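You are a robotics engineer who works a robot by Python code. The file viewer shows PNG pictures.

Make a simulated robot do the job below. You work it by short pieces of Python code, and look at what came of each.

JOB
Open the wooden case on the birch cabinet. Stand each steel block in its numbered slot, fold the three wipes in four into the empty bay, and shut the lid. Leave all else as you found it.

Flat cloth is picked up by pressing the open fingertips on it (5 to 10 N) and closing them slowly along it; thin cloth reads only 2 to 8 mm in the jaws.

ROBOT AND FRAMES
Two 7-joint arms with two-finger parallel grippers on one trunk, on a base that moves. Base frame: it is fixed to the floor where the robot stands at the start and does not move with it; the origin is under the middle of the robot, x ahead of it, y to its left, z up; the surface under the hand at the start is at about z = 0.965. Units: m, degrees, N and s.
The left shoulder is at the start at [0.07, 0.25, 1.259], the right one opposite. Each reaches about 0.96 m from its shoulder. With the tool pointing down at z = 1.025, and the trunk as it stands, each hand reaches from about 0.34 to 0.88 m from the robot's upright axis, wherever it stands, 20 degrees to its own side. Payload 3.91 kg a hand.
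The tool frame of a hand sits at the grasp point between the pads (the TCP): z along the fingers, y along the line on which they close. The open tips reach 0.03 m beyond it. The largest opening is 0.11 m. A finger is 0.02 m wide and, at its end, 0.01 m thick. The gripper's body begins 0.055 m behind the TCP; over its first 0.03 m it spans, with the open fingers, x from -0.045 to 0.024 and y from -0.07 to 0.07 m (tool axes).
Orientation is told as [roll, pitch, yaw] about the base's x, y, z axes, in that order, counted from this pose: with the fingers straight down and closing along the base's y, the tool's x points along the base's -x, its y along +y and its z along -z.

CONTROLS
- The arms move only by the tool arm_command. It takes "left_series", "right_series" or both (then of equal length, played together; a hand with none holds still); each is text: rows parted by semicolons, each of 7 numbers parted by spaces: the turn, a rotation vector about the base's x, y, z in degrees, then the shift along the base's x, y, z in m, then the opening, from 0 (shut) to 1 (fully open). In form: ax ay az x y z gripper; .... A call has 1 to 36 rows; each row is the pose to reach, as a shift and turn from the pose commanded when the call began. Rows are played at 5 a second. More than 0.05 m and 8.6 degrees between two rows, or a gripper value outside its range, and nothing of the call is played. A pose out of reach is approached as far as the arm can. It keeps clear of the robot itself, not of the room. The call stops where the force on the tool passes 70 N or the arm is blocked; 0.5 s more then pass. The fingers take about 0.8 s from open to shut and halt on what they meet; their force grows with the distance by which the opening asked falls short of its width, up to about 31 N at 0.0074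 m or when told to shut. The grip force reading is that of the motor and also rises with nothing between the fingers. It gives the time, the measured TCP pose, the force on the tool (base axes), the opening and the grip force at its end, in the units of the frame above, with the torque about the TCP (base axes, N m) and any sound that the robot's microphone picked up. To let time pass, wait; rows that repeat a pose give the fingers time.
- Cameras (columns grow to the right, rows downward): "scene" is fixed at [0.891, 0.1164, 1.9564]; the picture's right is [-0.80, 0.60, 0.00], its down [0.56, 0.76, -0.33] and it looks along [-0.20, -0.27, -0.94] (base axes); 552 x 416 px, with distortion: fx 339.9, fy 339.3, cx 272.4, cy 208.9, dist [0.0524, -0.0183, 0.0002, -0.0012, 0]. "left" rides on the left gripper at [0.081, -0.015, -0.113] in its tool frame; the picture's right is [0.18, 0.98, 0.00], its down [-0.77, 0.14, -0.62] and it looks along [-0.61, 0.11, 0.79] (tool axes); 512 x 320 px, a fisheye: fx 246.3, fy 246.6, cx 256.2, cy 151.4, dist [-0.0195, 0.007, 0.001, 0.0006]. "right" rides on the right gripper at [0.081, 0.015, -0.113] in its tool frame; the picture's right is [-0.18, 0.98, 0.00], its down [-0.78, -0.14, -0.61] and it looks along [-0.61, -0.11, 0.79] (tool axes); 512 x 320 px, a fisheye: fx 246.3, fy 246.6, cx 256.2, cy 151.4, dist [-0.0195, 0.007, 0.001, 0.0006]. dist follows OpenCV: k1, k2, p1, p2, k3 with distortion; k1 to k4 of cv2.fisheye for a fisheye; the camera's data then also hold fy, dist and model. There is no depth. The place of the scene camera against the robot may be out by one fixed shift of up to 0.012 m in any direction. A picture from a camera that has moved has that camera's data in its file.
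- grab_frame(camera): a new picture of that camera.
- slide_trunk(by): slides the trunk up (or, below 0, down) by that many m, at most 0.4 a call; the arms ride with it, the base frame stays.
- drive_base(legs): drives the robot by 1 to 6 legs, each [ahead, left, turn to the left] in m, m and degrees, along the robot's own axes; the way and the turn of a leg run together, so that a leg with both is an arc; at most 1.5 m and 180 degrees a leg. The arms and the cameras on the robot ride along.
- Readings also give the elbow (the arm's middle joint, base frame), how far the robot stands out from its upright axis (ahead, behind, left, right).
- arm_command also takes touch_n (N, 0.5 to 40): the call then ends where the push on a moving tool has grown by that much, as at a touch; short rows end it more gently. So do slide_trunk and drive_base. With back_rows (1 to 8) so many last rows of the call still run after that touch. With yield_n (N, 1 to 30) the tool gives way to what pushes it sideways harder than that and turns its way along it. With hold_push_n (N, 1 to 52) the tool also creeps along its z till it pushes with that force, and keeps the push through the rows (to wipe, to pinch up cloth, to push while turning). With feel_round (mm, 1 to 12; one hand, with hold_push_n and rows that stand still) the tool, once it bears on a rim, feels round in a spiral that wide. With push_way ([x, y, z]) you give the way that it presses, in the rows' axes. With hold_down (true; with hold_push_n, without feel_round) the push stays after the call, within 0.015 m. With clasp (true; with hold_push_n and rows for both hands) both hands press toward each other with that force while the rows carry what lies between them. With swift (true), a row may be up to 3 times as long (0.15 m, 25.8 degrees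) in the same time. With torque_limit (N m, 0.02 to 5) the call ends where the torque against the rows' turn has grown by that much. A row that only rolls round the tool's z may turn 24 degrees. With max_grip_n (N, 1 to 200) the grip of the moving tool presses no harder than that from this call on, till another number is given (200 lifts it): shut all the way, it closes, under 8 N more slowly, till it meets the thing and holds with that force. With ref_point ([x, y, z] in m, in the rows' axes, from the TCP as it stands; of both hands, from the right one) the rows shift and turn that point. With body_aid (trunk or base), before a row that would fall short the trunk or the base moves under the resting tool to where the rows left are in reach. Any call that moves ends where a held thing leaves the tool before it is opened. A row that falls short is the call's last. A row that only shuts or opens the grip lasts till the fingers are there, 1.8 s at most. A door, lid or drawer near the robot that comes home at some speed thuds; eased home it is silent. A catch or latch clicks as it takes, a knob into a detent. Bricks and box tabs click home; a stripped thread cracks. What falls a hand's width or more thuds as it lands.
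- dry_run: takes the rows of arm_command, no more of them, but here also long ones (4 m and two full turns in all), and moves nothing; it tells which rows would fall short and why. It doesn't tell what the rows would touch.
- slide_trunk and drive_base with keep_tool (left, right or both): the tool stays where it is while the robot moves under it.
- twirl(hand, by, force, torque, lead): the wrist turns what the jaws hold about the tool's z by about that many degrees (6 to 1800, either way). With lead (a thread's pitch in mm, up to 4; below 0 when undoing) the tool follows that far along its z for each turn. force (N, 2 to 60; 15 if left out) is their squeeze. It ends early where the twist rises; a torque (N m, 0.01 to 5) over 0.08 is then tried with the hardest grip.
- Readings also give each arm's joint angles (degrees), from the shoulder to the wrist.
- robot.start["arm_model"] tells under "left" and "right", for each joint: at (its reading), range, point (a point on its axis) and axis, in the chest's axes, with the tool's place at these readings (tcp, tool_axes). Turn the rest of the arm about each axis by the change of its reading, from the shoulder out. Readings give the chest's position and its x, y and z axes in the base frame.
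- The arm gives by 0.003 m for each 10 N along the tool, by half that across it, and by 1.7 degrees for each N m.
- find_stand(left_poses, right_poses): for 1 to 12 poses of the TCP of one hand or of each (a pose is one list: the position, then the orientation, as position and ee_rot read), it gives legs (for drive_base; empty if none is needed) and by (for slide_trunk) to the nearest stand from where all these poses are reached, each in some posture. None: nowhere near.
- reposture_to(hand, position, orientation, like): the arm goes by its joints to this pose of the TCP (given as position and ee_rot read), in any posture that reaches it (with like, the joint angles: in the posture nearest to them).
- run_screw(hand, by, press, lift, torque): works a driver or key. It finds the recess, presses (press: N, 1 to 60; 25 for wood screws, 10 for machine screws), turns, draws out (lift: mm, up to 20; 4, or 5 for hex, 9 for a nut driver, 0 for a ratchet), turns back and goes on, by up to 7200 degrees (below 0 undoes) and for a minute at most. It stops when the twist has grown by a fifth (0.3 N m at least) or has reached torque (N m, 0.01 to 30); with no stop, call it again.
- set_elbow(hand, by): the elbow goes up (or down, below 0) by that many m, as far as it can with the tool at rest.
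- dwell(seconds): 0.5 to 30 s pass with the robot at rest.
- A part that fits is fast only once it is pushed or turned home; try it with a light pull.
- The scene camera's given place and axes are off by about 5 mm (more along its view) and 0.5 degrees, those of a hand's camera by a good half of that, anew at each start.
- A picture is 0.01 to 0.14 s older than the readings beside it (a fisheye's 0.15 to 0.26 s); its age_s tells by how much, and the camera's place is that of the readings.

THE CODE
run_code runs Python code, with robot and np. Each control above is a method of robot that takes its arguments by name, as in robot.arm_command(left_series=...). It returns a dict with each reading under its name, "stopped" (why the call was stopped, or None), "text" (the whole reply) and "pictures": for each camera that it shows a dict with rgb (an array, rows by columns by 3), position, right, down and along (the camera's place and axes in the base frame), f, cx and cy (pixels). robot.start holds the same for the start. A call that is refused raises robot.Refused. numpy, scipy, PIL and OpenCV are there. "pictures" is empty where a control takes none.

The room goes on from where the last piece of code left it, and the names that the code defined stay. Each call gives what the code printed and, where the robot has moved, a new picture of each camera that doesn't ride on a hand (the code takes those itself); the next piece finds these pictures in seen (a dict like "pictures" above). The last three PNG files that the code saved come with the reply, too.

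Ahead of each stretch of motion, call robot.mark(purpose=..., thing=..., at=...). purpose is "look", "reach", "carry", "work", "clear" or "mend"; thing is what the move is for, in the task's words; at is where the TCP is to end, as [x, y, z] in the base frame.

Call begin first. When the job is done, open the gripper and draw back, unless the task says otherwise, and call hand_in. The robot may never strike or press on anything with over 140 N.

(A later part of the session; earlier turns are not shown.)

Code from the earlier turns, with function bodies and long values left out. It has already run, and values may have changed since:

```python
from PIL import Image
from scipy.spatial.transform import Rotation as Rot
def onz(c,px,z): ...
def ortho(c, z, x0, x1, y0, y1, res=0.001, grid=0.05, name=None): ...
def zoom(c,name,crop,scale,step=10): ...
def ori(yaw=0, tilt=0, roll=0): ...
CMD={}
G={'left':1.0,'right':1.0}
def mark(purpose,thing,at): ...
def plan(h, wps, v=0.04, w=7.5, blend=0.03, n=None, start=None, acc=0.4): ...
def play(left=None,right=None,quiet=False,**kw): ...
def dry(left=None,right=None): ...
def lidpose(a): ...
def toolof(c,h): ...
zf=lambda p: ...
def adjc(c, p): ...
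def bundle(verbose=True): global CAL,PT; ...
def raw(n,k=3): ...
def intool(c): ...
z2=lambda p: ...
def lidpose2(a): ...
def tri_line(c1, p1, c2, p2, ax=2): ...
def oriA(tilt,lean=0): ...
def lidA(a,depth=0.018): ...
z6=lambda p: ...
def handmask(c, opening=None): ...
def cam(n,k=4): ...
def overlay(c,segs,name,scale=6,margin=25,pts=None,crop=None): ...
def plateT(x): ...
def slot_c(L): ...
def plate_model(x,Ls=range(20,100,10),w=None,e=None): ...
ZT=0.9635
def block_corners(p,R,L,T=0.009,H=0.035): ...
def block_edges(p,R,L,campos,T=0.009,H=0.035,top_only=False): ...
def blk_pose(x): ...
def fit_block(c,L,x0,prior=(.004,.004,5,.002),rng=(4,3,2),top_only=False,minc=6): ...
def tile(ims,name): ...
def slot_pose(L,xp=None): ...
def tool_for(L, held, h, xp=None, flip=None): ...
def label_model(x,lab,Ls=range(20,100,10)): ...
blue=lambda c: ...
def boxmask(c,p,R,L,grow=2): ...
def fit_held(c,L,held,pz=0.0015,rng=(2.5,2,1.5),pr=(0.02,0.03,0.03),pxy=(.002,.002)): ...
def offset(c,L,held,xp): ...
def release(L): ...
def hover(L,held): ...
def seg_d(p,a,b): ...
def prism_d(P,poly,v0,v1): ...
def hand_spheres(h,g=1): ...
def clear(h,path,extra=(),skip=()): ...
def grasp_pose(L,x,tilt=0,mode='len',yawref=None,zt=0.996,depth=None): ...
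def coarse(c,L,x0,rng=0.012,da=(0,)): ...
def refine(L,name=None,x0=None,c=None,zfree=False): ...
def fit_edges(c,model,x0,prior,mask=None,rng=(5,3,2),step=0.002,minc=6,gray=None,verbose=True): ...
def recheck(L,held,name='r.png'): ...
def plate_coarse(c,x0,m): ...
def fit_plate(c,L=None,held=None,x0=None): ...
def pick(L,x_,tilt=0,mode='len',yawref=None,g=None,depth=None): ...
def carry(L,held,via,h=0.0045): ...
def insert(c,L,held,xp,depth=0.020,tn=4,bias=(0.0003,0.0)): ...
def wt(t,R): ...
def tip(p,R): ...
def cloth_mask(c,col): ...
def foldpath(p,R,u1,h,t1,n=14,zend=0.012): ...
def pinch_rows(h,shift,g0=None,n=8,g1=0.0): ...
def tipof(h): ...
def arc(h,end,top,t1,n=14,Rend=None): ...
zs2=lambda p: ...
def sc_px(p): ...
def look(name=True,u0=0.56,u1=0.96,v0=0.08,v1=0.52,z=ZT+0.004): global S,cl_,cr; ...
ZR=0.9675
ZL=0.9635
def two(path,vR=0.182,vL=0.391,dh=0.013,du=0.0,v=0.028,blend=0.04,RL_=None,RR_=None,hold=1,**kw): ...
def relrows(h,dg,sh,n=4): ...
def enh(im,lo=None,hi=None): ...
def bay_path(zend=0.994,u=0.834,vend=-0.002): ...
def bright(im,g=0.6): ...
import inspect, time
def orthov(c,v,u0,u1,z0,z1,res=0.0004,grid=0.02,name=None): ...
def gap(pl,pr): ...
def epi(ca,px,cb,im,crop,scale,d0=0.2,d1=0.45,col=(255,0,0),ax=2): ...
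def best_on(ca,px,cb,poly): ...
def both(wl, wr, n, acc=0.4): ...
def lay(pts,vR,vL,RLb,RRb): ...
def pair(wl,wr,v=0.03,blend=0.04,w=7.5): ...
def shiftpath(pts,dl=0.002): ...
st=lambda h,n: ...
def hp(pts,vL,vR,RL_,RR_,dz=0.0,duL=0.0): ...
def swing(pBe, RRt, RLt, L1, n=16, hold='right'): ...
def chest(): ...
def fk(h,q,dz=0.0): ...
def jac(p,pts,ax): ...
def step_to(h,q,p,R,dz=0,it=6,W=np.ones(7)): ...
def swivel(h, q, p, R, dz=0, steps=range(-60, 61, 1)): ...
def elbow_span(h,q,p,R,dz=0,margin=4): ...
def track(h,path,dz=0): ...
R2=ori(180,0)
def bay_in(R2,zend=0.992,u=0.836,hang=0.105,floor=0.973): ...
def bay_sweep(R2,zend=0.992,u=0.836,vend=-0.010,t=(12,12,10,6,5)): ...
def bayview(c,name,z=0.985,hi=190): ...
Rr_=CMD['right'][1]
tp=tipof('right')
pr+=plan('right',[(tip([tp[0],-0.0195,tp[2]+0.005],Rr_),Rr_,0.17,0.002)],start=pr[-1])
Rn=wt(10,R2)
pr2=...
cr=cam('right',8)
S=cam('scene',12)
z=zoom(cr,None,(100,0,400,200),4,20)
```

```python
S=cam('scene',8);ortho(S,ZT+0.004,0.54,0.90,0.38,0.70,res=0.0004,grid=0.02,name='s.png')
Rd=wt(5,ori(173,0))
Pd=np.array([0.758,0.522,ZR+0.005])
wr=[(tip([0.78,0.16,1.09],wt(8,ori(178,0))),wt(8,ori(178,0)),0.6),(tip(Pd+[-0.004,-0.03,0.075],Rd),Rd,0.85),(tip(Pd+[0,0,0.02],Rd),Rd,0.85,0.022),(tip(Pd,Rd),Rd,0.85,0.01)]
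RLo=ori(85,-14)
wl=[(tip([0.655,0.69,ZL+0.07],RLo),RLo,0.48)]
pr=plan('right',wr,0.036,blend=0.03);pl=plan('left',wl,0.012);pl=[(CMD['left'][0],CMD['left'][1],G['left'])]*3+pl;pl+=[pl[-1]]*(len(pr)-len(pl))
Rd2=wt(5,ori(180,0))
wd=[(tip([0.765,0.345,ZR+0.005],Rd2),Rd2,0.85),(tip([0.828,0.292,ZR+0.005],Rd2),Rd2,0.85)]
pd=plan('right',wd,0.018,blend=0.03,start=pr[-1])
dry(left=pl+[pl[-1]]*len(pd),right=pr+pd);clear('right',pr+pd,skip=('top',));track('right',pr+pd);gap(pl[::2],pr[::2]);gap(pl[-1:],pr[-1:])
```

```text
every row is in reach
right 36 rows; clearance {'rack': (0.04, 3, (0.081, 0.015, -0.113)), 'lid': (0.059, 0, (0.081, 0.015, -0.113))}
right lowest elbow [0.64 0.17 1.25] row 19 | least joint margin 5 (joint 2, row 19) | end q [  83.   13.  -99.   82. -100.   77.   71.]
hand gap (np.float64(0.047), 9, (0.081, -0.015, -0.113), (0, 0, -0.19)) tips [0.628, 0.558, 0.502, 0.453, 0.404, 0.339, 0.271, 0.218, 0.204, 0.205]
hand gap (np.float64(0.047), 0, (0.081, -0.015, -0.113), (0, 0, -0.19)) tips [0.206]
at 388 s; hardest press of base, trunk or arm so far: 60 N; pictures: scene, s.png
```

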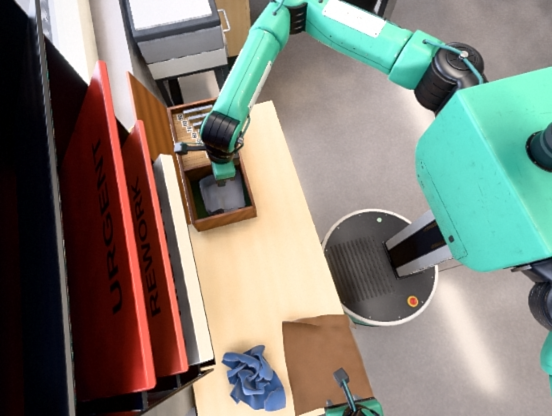

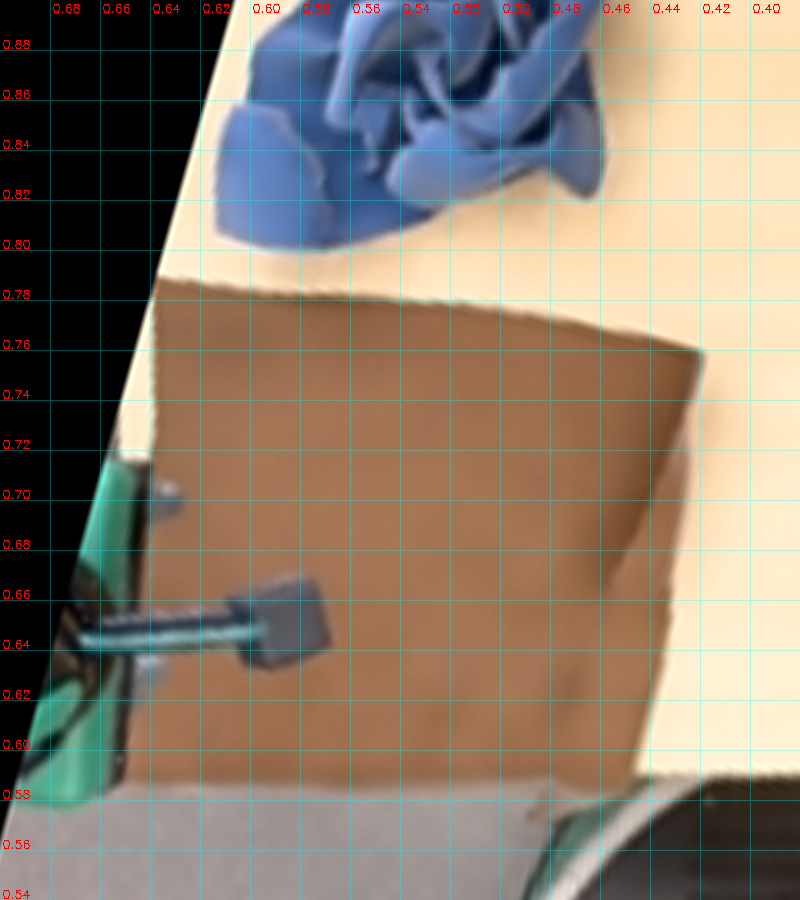

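```python
Pd=np.array([0.757,0.510,ZR+0.006])
wr=[(tip([0.78,0.16,1.09],wt(8,ori(178,0))),wt(8,ori(178,0)),0.6),(tip(Pd+[-0.004,-0.03,0.075],Rd),Rd,0.85),(tip(Pd+[0,0,0.02],Rd),Rd,0.85,0.022),(tip(Pd,Rd),Rd,0.85,0.01)]
pr=plan('right',wr,0.036,blend=0.03);pl=plan('left',wl,0.012);pl=[(CMD['left'][0],CMD['left'][1],G['left'])]*3+pl
mark('mend','brown wipe (slide it fully onto the top)',pr[-1][0])
play(left=pl,right=pr,quiet=True)
play(right=st('right',4),hold_push_n=7)
cr=cam('right',4);zoom(cr,'r.png',(0,0,512,220),3,20);
```

```text
right p [0.7544 0.5101 0.9992] ytr [173.2  -4.8   0.3] F [ 0.6 -0.3  8. ] T [-0.35  0.09  0.  ] open 0.0939 gf 0.3 q [80.6, -15.6, -98.4, 62.6, -100.4, 80.5, 86.7] elb [0.65 0.16 1.25]
  t 393.4 stopped None ["right joints allow a turn about the tool's z of: [90.0, -250.0]", 'hardest press of base, trunk or arm so far: 60 N', 'stops so far: 2']
at 393 s; hardest press of base, trunk or arm so far: 60 N; pictures: scene, r.png
```

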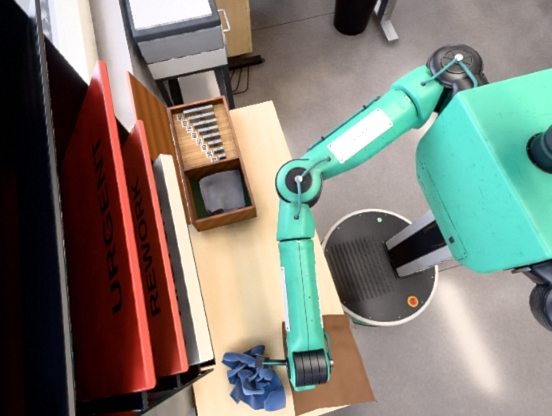

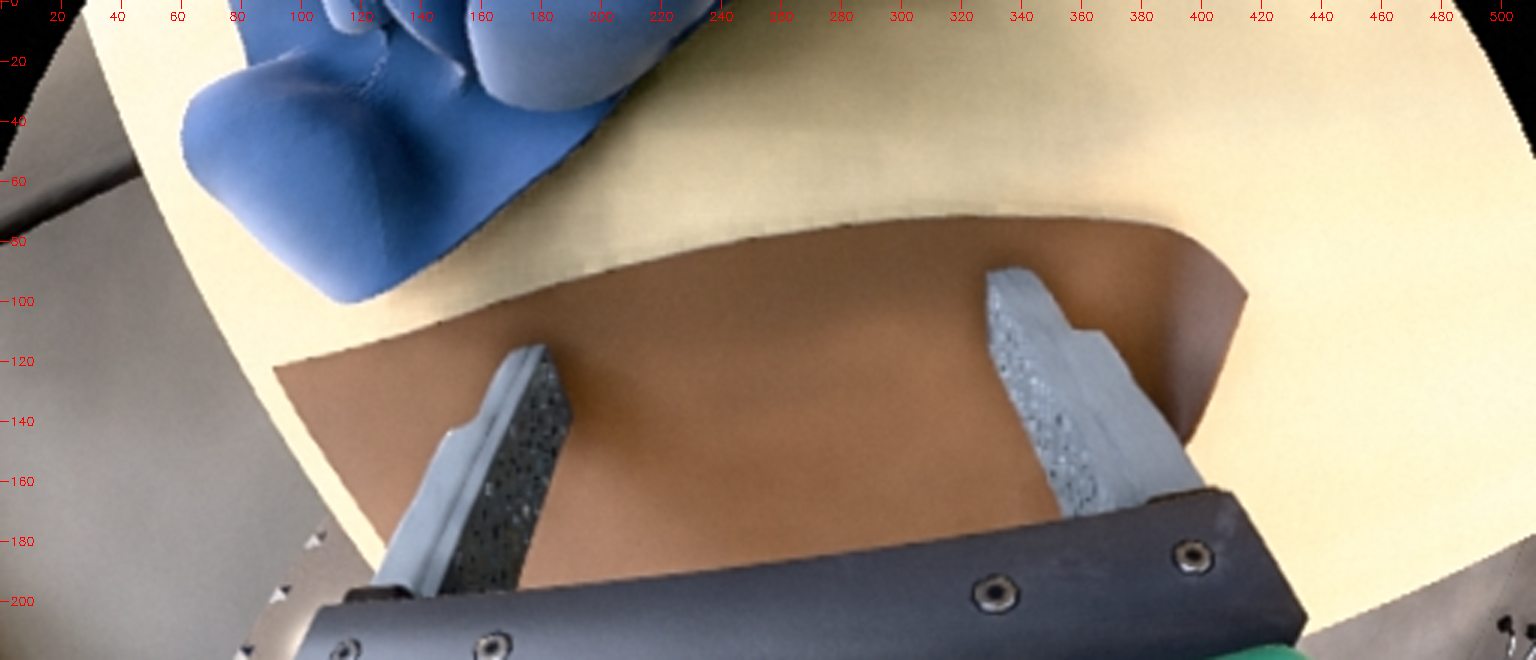

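```python
z0=tipof('right')[2]
Rd2=Rot.from_euler('x',-0.3,degrees=True).as_matrix()@wt(5,ori(180,0))
print('left finger lower by',-(Rd2@np.array([0,-0.104,0]))[2],(Rd2@np.array([0,-0.104,0])).round(4))
wd=[(tip([0.763,0.34,z0],Rd2),Rd2,0.85),(tip([0.828,0.292,z0],Rd2),Rd2,0.85)]
pd=plan('right',wd,0.016,blend=0.03)
mark('mend','brown wipe (slide it fully onto the top)',pd[-1][0])
play(right=pd+[pd[-1]],hold_push_n=6)
look(True,0.54,0.94,0.08,0.52)
```

```text
left finger lower by 0.0005445402384676352 [ 0.      0.104  -0.0005]
right p [0.8249 0.2922 1.0004] ytr [-179.9   -4.5   -0.2] F [-0.5  0.5  4.3] T [-0.24  0.06 -0.04] open 0.0936 gf 0.0 q [82.9, 13.2, -98.7, 82.1, -99.9, 77.0, 70.5] elb [ 0.66 -0.04  1.26]
  t 397.2 stopped None ["right joints allow a turn about the tool's z of: [100.0, -240.0]", 'hardest press of base, trunk or arm so far: 60 N', 'stops so far: 2']
at 397 s; hardest press of base, trunk or arm so far: 60 N; pictures: scene, s.png, l.png, r.png
```

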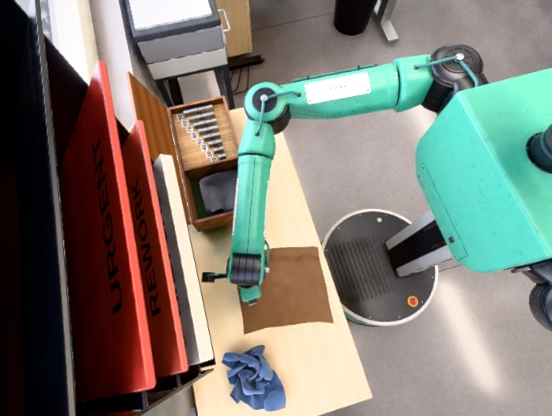

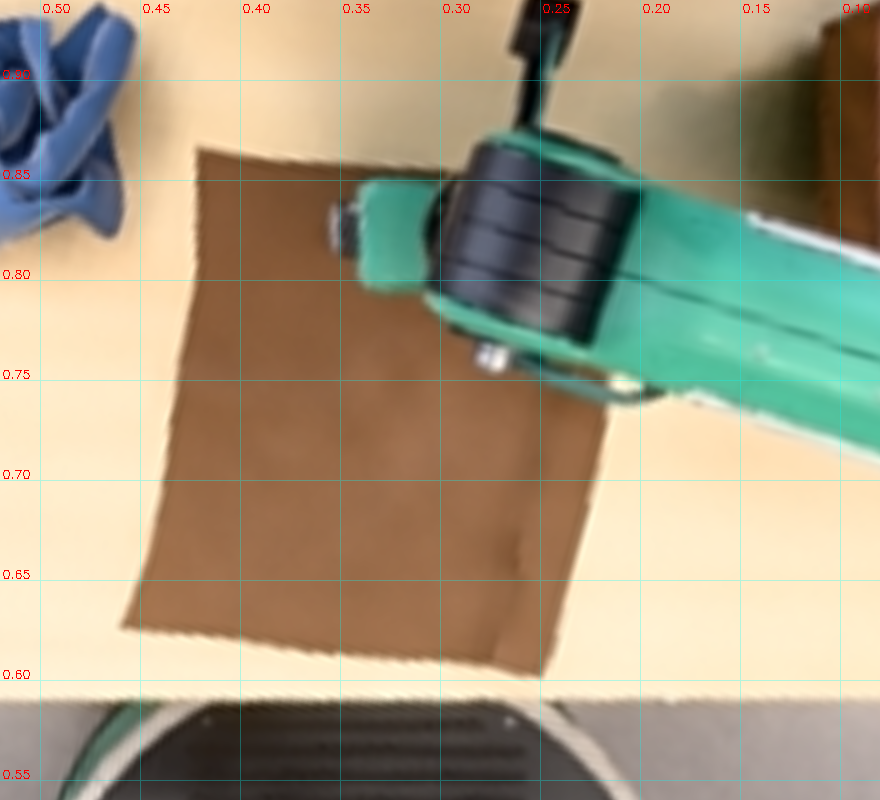

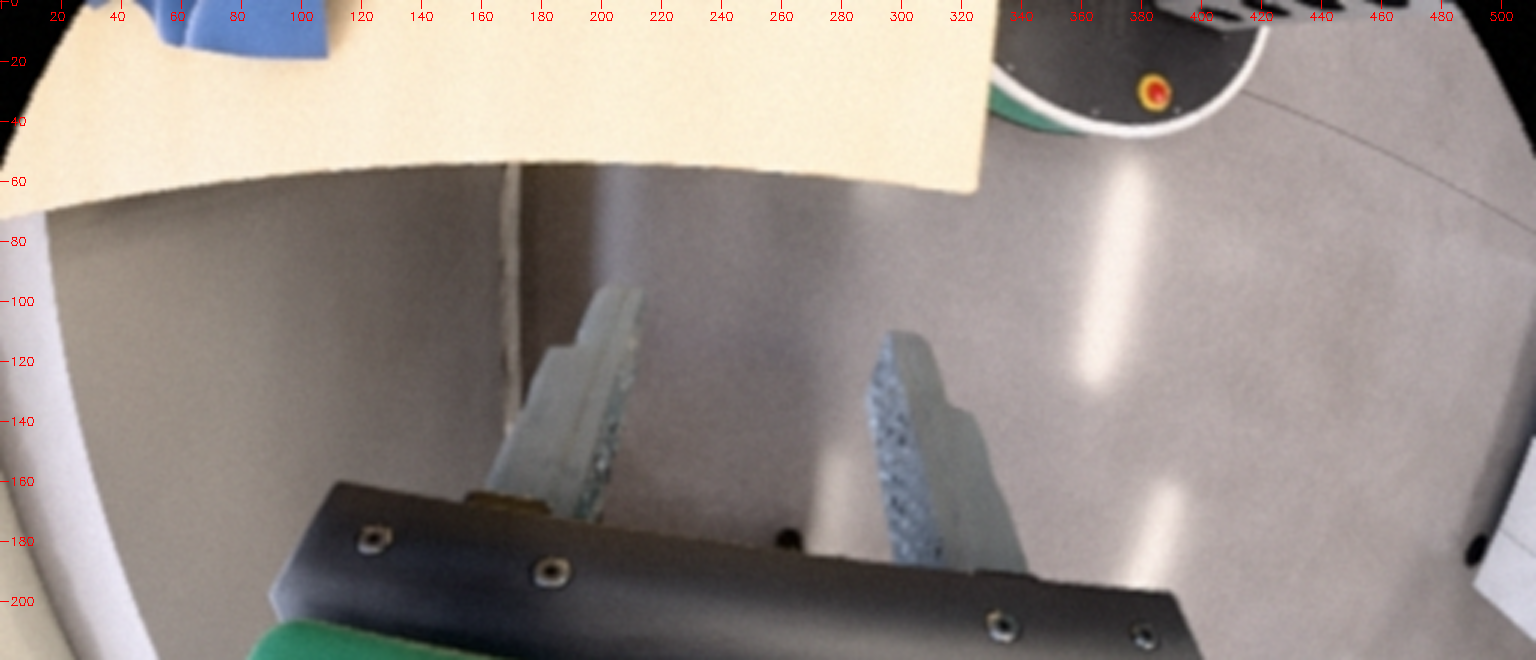

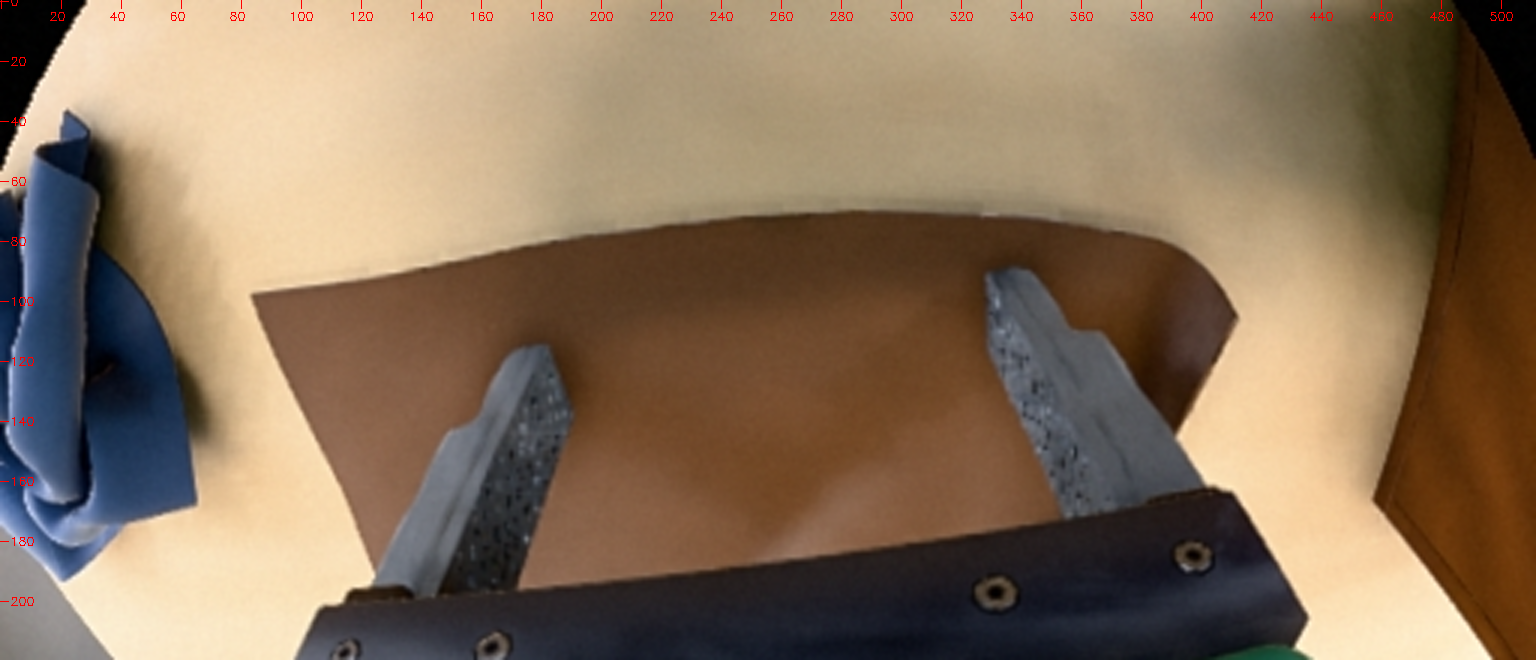

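```python
Rh=ori(-102,-6)
tp=tipof('right')
wr=[(tip(tp+[-0.004,0,0.035],Rd2),Rd2,0.8),(tip([0.75,0.25,ZR+0.06],ori(-135,-4)),ori(-135,-4),0.55),(tip([0.665,0.235,ZR+0.055],Rh),Rh,0.36)]
RLm=ori(80,-8)
wl=[(tip([0.735,0.47,ZL+0.06],RLm),RLm,0.48)]
pr=plan('right',wr,0.028);pl=plan('left',wl,0.028,n=len(pr))
dry(left=pl,right=pr);clear('right',pr);track('right',pr);gap(pl[::2]+pl[-1:],pr[::2]+pr[-1:])
mark('mend','brown wipe (open its hem)',pr[-1][0])
play(left=pl,right=pr+[pr[-1]]*2)
cr=cam('right',16);S=cam('scene',12)
c2=dict(cr);c2['rgb']=enh(np.asarray(cr['rgb']),30,170)
zoom(c2,'r.png',(130,0,440,170),4,10)
ortho(c2,ZT+0.008,0.58,0.86,0.16,0.34,res=0.0003,grid=0.02,name='s.png');
```

```text
every row is in reach
right 13 rows; clearance {'rack': (0.052, 1, (0, 0, -0.19))}
right lowest elbow [ 0.66 -0.04  1.27] row 0 | least joint margin 26 (joint 4, row 12) | end q [  88.   30. -100.  118.  -98.   75.   11.]
hand gap (np.float64(0.065), 6, (0.081, -0.015, -0.113), (0.081, 0.015, -0.113)) tips [0.428, 0.387, 0.352, 0.32, 0.287, 0.259, 0.245, 0.245]
left p [0.7357 0.4731 1.0546] ytr [80.  -8.2  0. ] F [-0.4  0.4 -0.2] T [-0.06 -0.04  0.  ] open 0.0527 gf 0.2 q [69.3, 48.0, -75.3, 111.2, 81.9, -87.6, 141.2] elb [0.54 0.81 1.22]
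right p [0.6646 0.2305 1.0505] ytr [-102.2   -6.4   -0.2] F [0.2 0.1 1. ] T [-0.03  0.01 -0.01] open 0.0387 gf 0.0 q [87.6, 30.2, -99.8, 118.2, -98.4, 75.0, 10.9] elb [ 0.63 -0.16  1.3 ]
  t 401.0 stopped None ["left joints allow a turn about the tool's z of: [310.0, -30.0]", "right joints allow a turn about the tool's z of: [160.0, -180.0]", 'hardest press of base, trunk or arm so far: 60 N', 'stops so far: 2']
at 401 s; hardest press of base, trunk or arm so far: 60 N; pictures: scene, r.png, s.png
```

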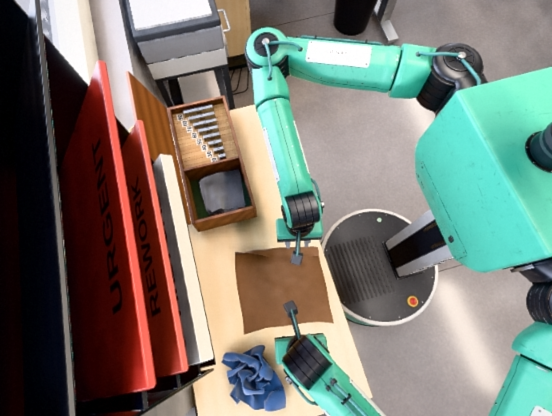

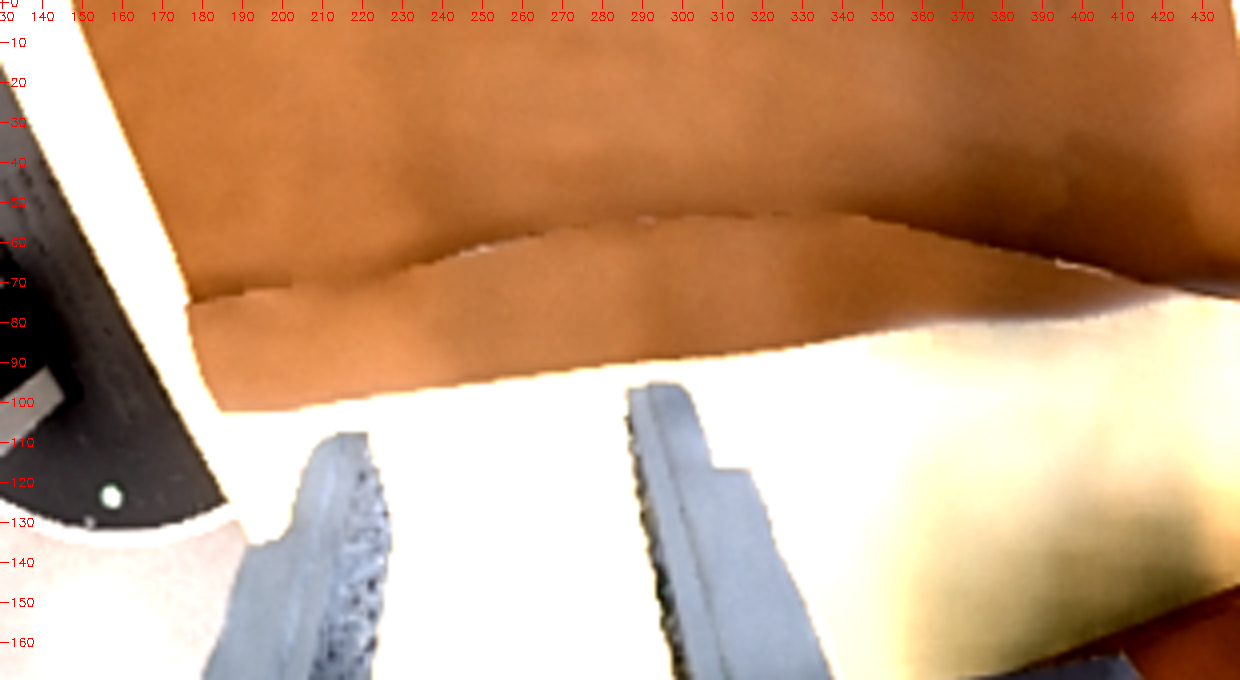

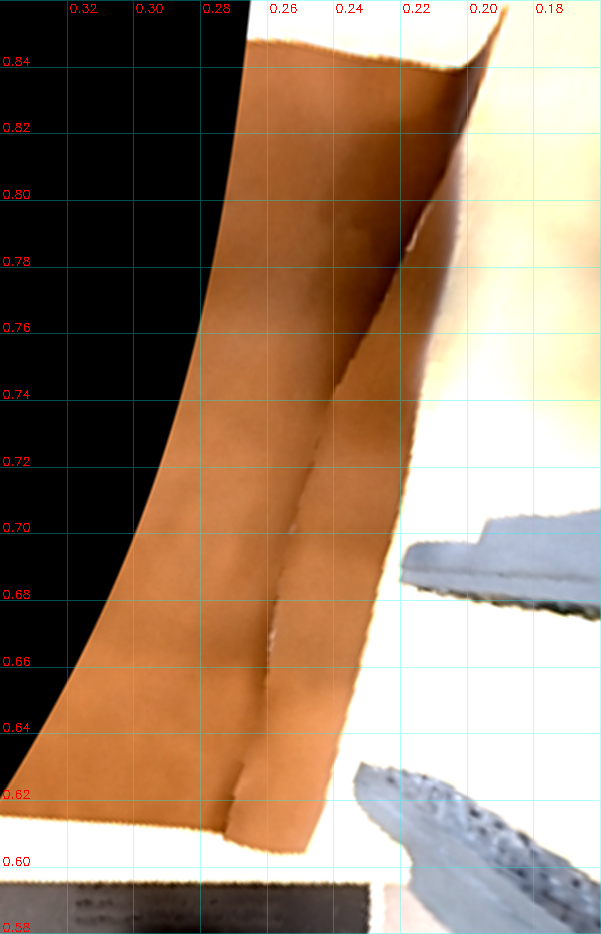

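```python
Rh=ori(-102,-13);RLh=ori(80,-13)
Ph=np.array([0.646,0.2645,ZR+0.010])
PLh=np.array([0.680,0.425,ZL+0.0065])
wr=[(tip(Ph+[0,0,0.014],Rh),Rh,0.16),(tip(Ph,Rh),Rh,0.16,0.008)]
wl=[(tip(PLh+[0,0,0.014],RLh),RLh,0.48),(tip(PLh,RLh),RLh,0.48,0.008)]
pl,pr=pair(wl,wr,v=0.022,blend=0.008)
dry(left=pl,right=pr);gap(pl,pr);track('right',pr)
```

```text
every row is in reach
hand gap (np.float64(0.015), 5, (0.081, -0.015, -0.113), (0.081, 0.015, -0.113)) tips [0.236, 0.214, 0.192, 0.172, 0.164, 0.164, 0.164]
right lowest elbow [ 0.63 -0.15  1.26] row 6 | least joint margin 24 (joint 4, row 3) | end q [  82.   29. -102.  120. -108.   68.   15.]
at 401 s; hardest press of base, trunk or arm so far: 60 N; pictures: scene
```

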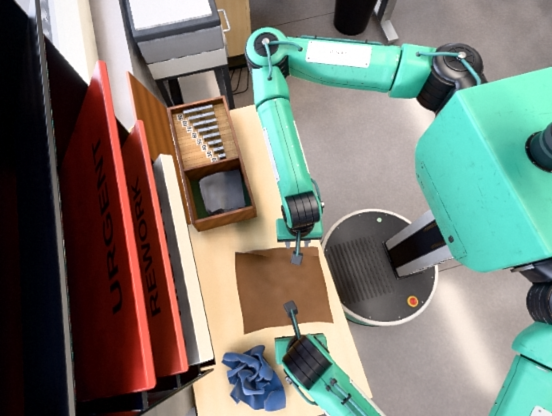

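```python
RLh=ori(80,-19);PLh=np.array([0.680,0.418,ZL+0.0085])
wl=[(tip(PLh+[0,0,0.014],RLh),RLh,0.48),(tip(PLh,RLh),RLh,0.48,0.008)]
pl,pr=pair(wl,wr,v=0.022,blend=0.008);gap(pl[-1:],pr[-1:])
play(left=pl,right=pr,quiet=True)
play(left=st('left',5),right=st('right',5),hold_push_n=7)
cr=cam('right',6)
c2=dict(cr);c2['rgb']=enh(np.asarray(cr['rgb']),30,190)
zoom(c2,'r.png',(130,30,440,190),4,10);
```

```text
hand gap (np.float64(0.025), 0, (0.081, -0.015, -0.113), (0.081, 0.015, -0.113)) tips [0.157]
left p [0.6813 0.4238 0.9968] ytr [ 80. -19.  -0.] F [0.1 1.9 7. ] T [-0.07  0.04  0.01] open 0.0527 gf 0.1 q [59.2, 48.1, -75.2, 116.4, 78.9, -75.4, 144.4] elb [0.52 0.81 1.18]
right p [0.6455 0.2583 0.9997] ytr [-102.1  -13.3   -0.3] F [-0.4 -1.2  6.4] T [-0.1  -0.04 -0.02] open 0.0177 gf 0.1 q [80.4, 29.2, -101.5, 118.8, -108.6, 67.1, 14.5] elb [ 0.62 -0.15  1.26]
  t 403.9 stopped None ["left joints allow a turn about the tool's z of: [310.0, -30.0]", "right joints allow a turn about the tool's z of: [190.0, -190.0]", 'hardest press of base, trunk or arm so far: 60 N', 'stops so far: 2']
at 404 s; hardest press of base, trunk or arm so far: 60 N; pictures: scene, r.png
```

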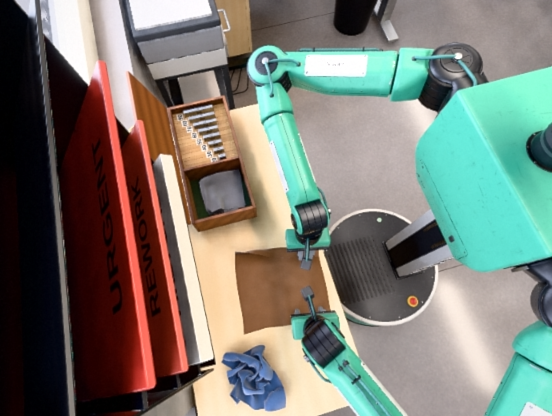

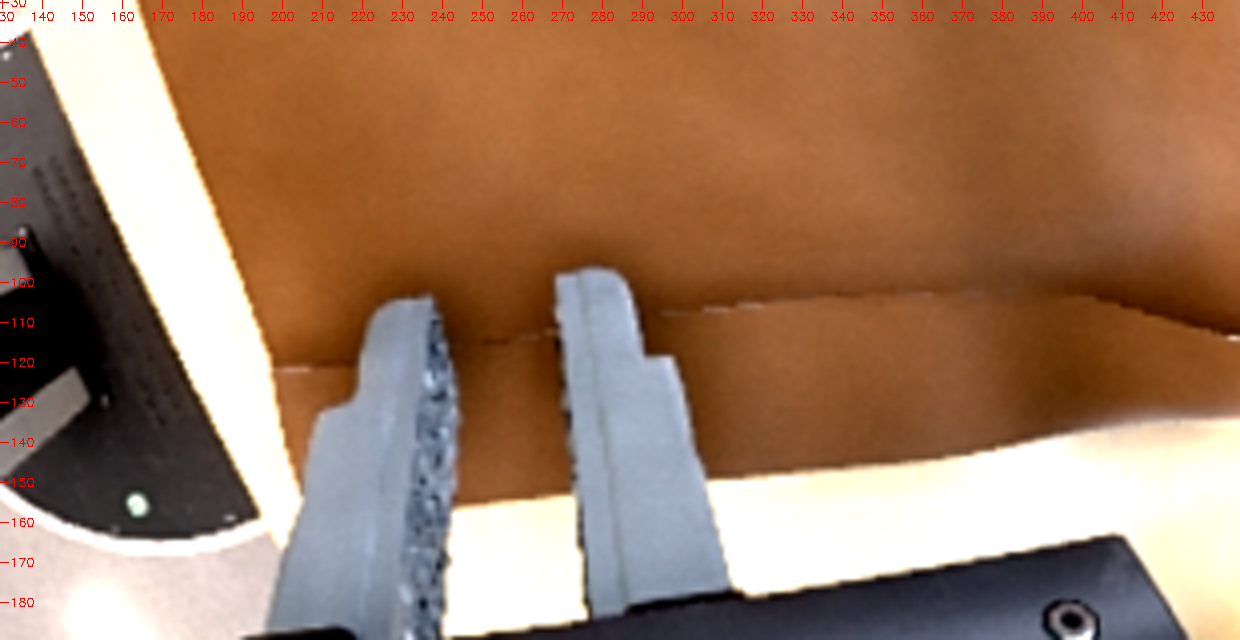

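```python
p,R=CMD['right'];dirv=np.array([np.cos(np.radians(-102)),np.sin(np.radians(-102)),0])
pr=plan('right',[(p+0.05*dirv,R,None)],0.007)
mark('mend','brown wipe (open its hem)',pr[-1][0])
play(left=st('left',len(pr)),right=pr,hold_push_n=6)
look(True,0.54,0.94,0.08,0.52)
```

```text
left p [0.6808 0.4222 0.9966] ytr [ 80.  -19.4   0.1] F [-0.4 -2.8  9.1] T [-0.19  0.12  0.04] open 0.0524 gf 0.1 q [59.1, 48.0, -75.1, 116.4, 79.1, -75.1, 144.3] elb [0.52 0.81 1.18]
right p [0.6358 0.2119 0.9993] ytr [-101.6  -14.     0.2] F [ 2.9  5.2 10.9] T [ 0.06 -0.31  0.07] open 0.018 gf 1.5 q [80.1, 36.9, -102.2, 123.7, -110.1, 65.9, 11.5] elb [ 0.6  -0.19  1.26]
  t 406.1 stopped None ["left joints allow a turn about the tool's z of: [310.0, -30.0]", "right joints allow a turn about the tool's z of: [170.0, -190.0]", 'hardest press of base, trunk or arm so far: 60 N', 'stops so far: 2']
at 407 s; hardest press of base, trunk or arm so far: 60 N; pictures: scene, s.png, l.png, r.png
```

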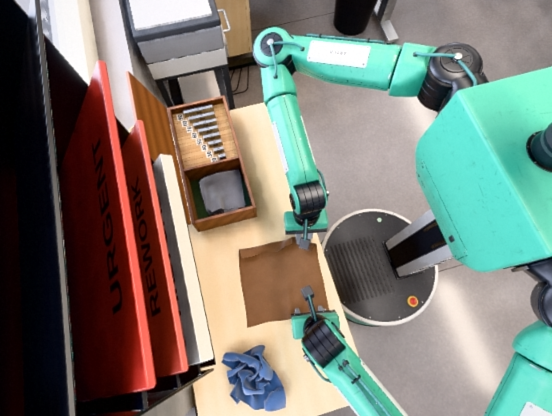

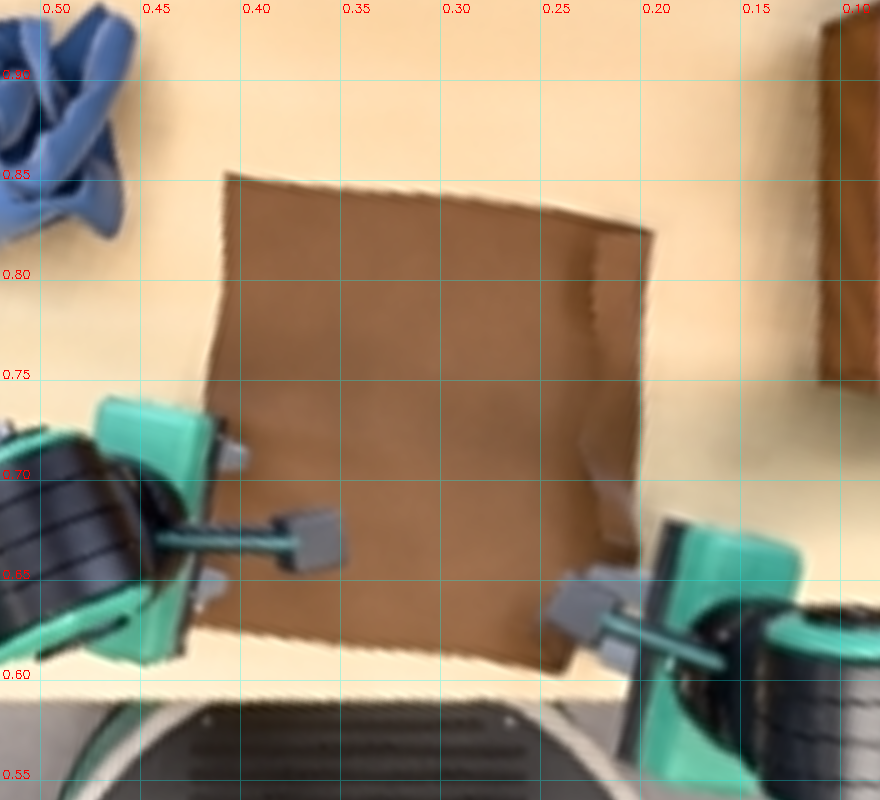

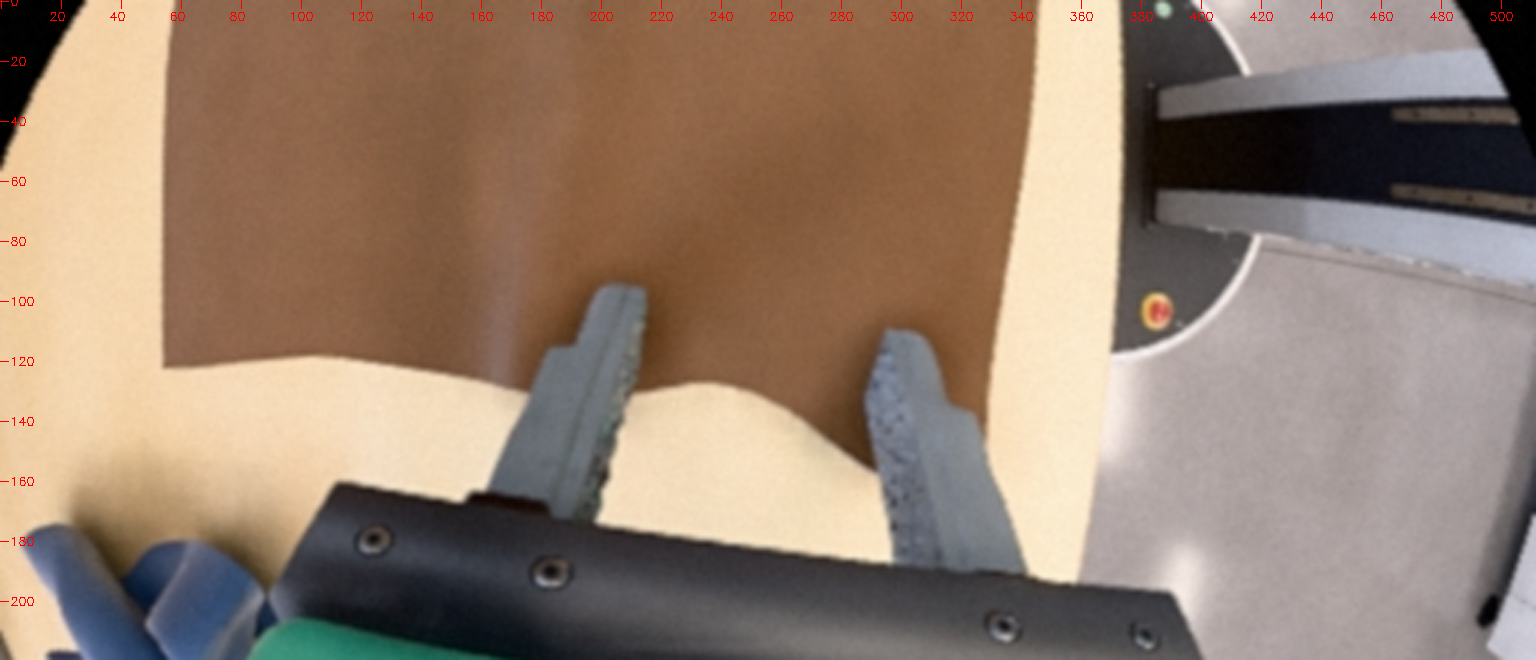

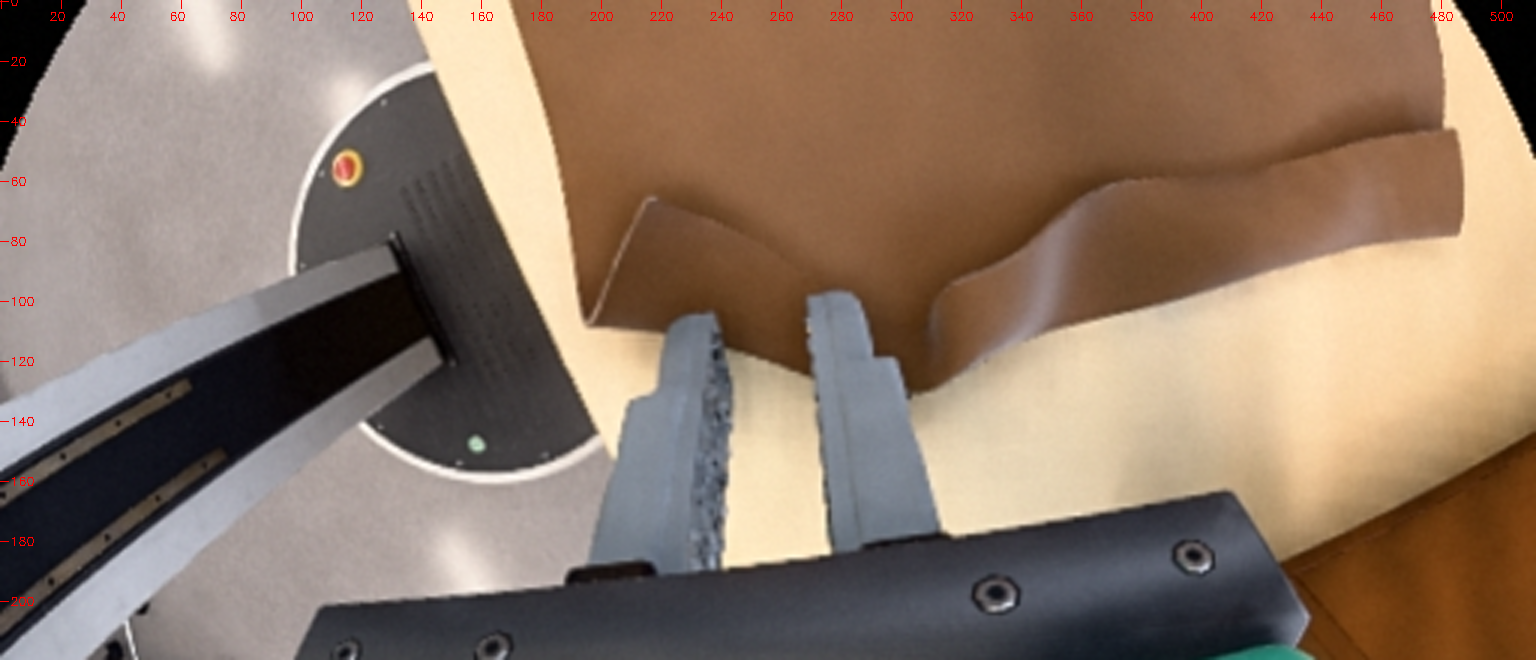

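```python
p,R=CMD['right']
pr=plan('right',[(p+[0.002,0.004,0.03],R,0.3)],0.014)
play(right=pr+[pr[-1]]*2)
time.sleep(1.0)
cr=cam('right',10);S=cam('scene',8)
c2=dict(cr);c2['rgb']=enh(np.asarray(cr['rgb']),30,190)
zoom(c2,'r.png',(150,0,490,170),4,10)
ortho(c2,ZT+0.008,0.58,0.86,0.16,0.34,res=0.0003,grid=0.02,name='s.png');ortho(S,ZT+0.004,0.56,0.9,0.12,0.5,res=0.0005,name='l.png');
```

```text
right p [0.6372 0.215  1.0246] ytr [-101.9  -13.2    0. ] F [-0.3 -0.3  0.5] T [ 0.03 -0.04 -0.02] open 0.0313 gf 0.0 q [82.3, 36.4, -100.2, 124.4, -106.4, 68.6, 12.1] elb [ 0.6  -0.19  1.27]
  t 408.6 stopped None ["right joints allow a turn about the tool's z of: [180.0, -190.0]", 'hardest press of base, trunk or arm so far: 60 N', 'stops so far: 2']
at 409 s; hardest press of base, trunk or arm so far: 60 N; pictures: scene, r.png, s.png, l.png
```

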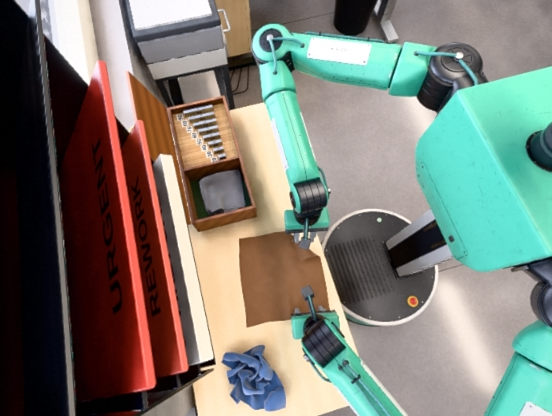

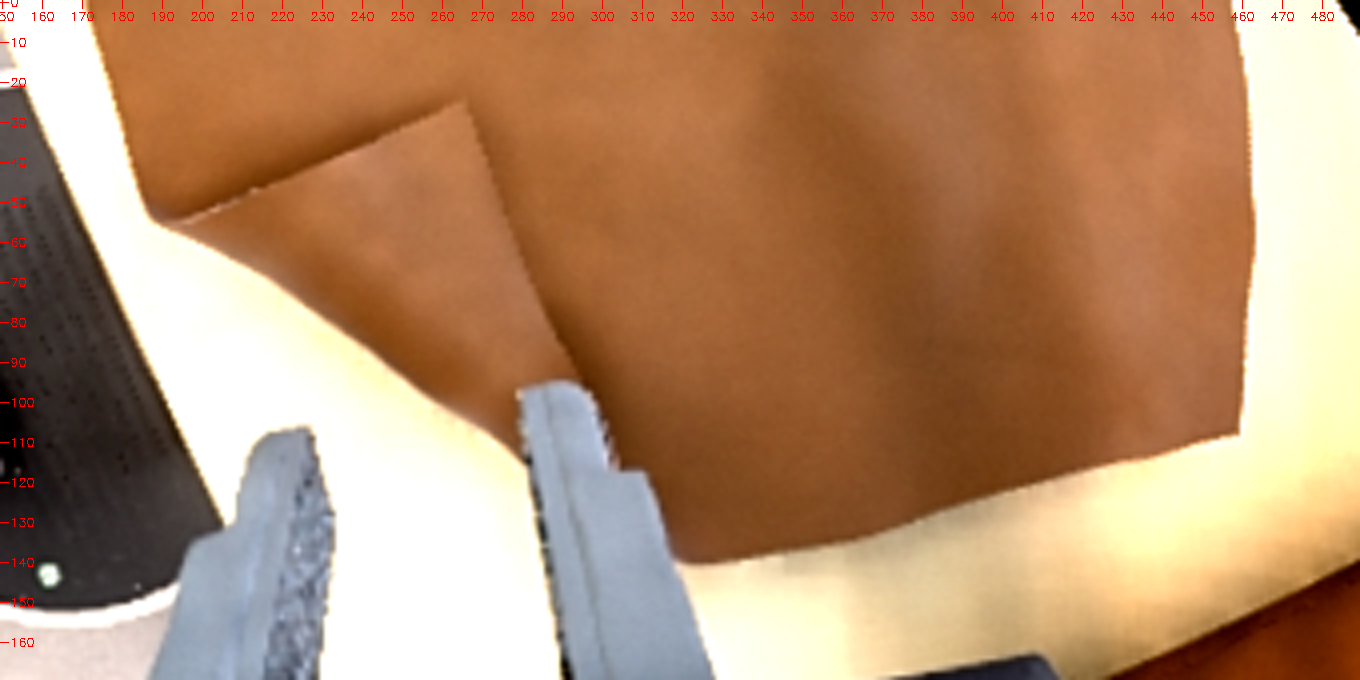

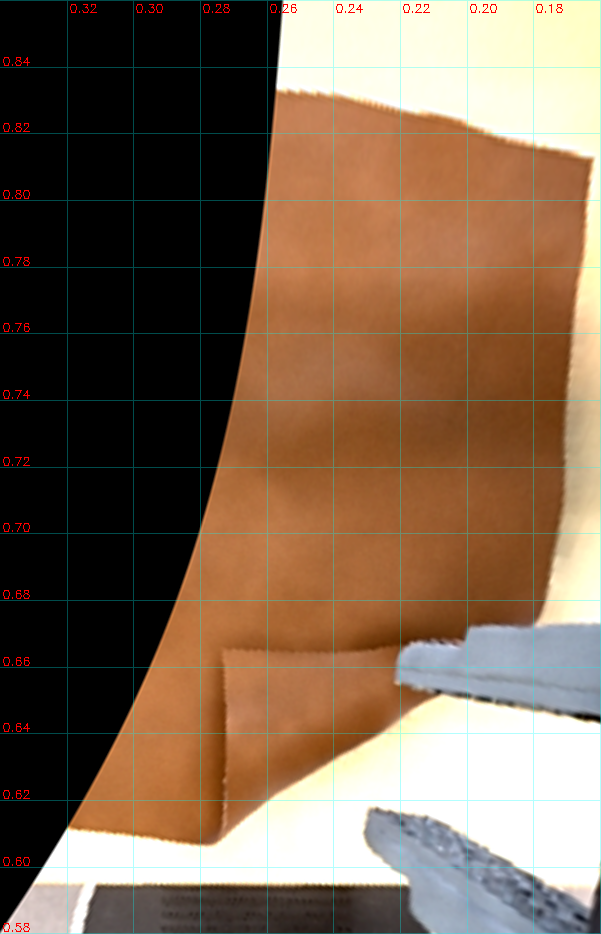

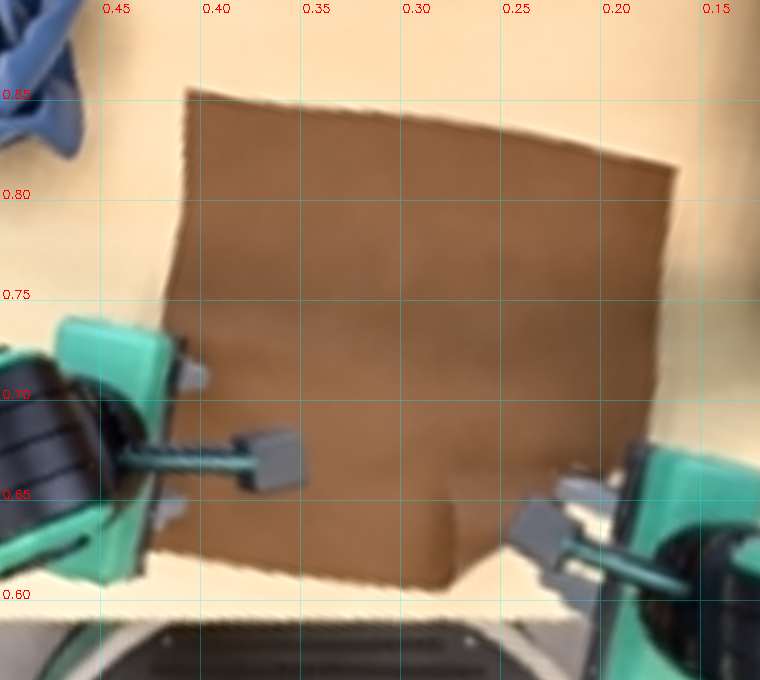

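```python
cr=cam('right',32)
z=zoom(cr,None,(180,10,330,150),8,10)
g=z[...,0].astype(float)
Image.fromarray(enh(g,70,190)).save('r.png')
for px in [(265,24),(275,55),(283,75),(293,90),(195,55),(278,113),(305,110)]: print(px,onz(cr,px,ZT+0.008).round(3))
```

```text
(265, 24) [0.665 0.274 0.972]
(275, 55) [0.664 0.251 0.972]
(283, 75) [0.664 0.236 0.972]
(293, 90) [0.667 0.223 0.972]
(195, 55) [0.612 0.273 0.972]
(278, 113) [0.651 0.211 0.972]
(305, 110) [0.67  0.206 0.972]
at 409 s; hardest press of base, trunk or arm so far: 60 N; pictures: r.png
```

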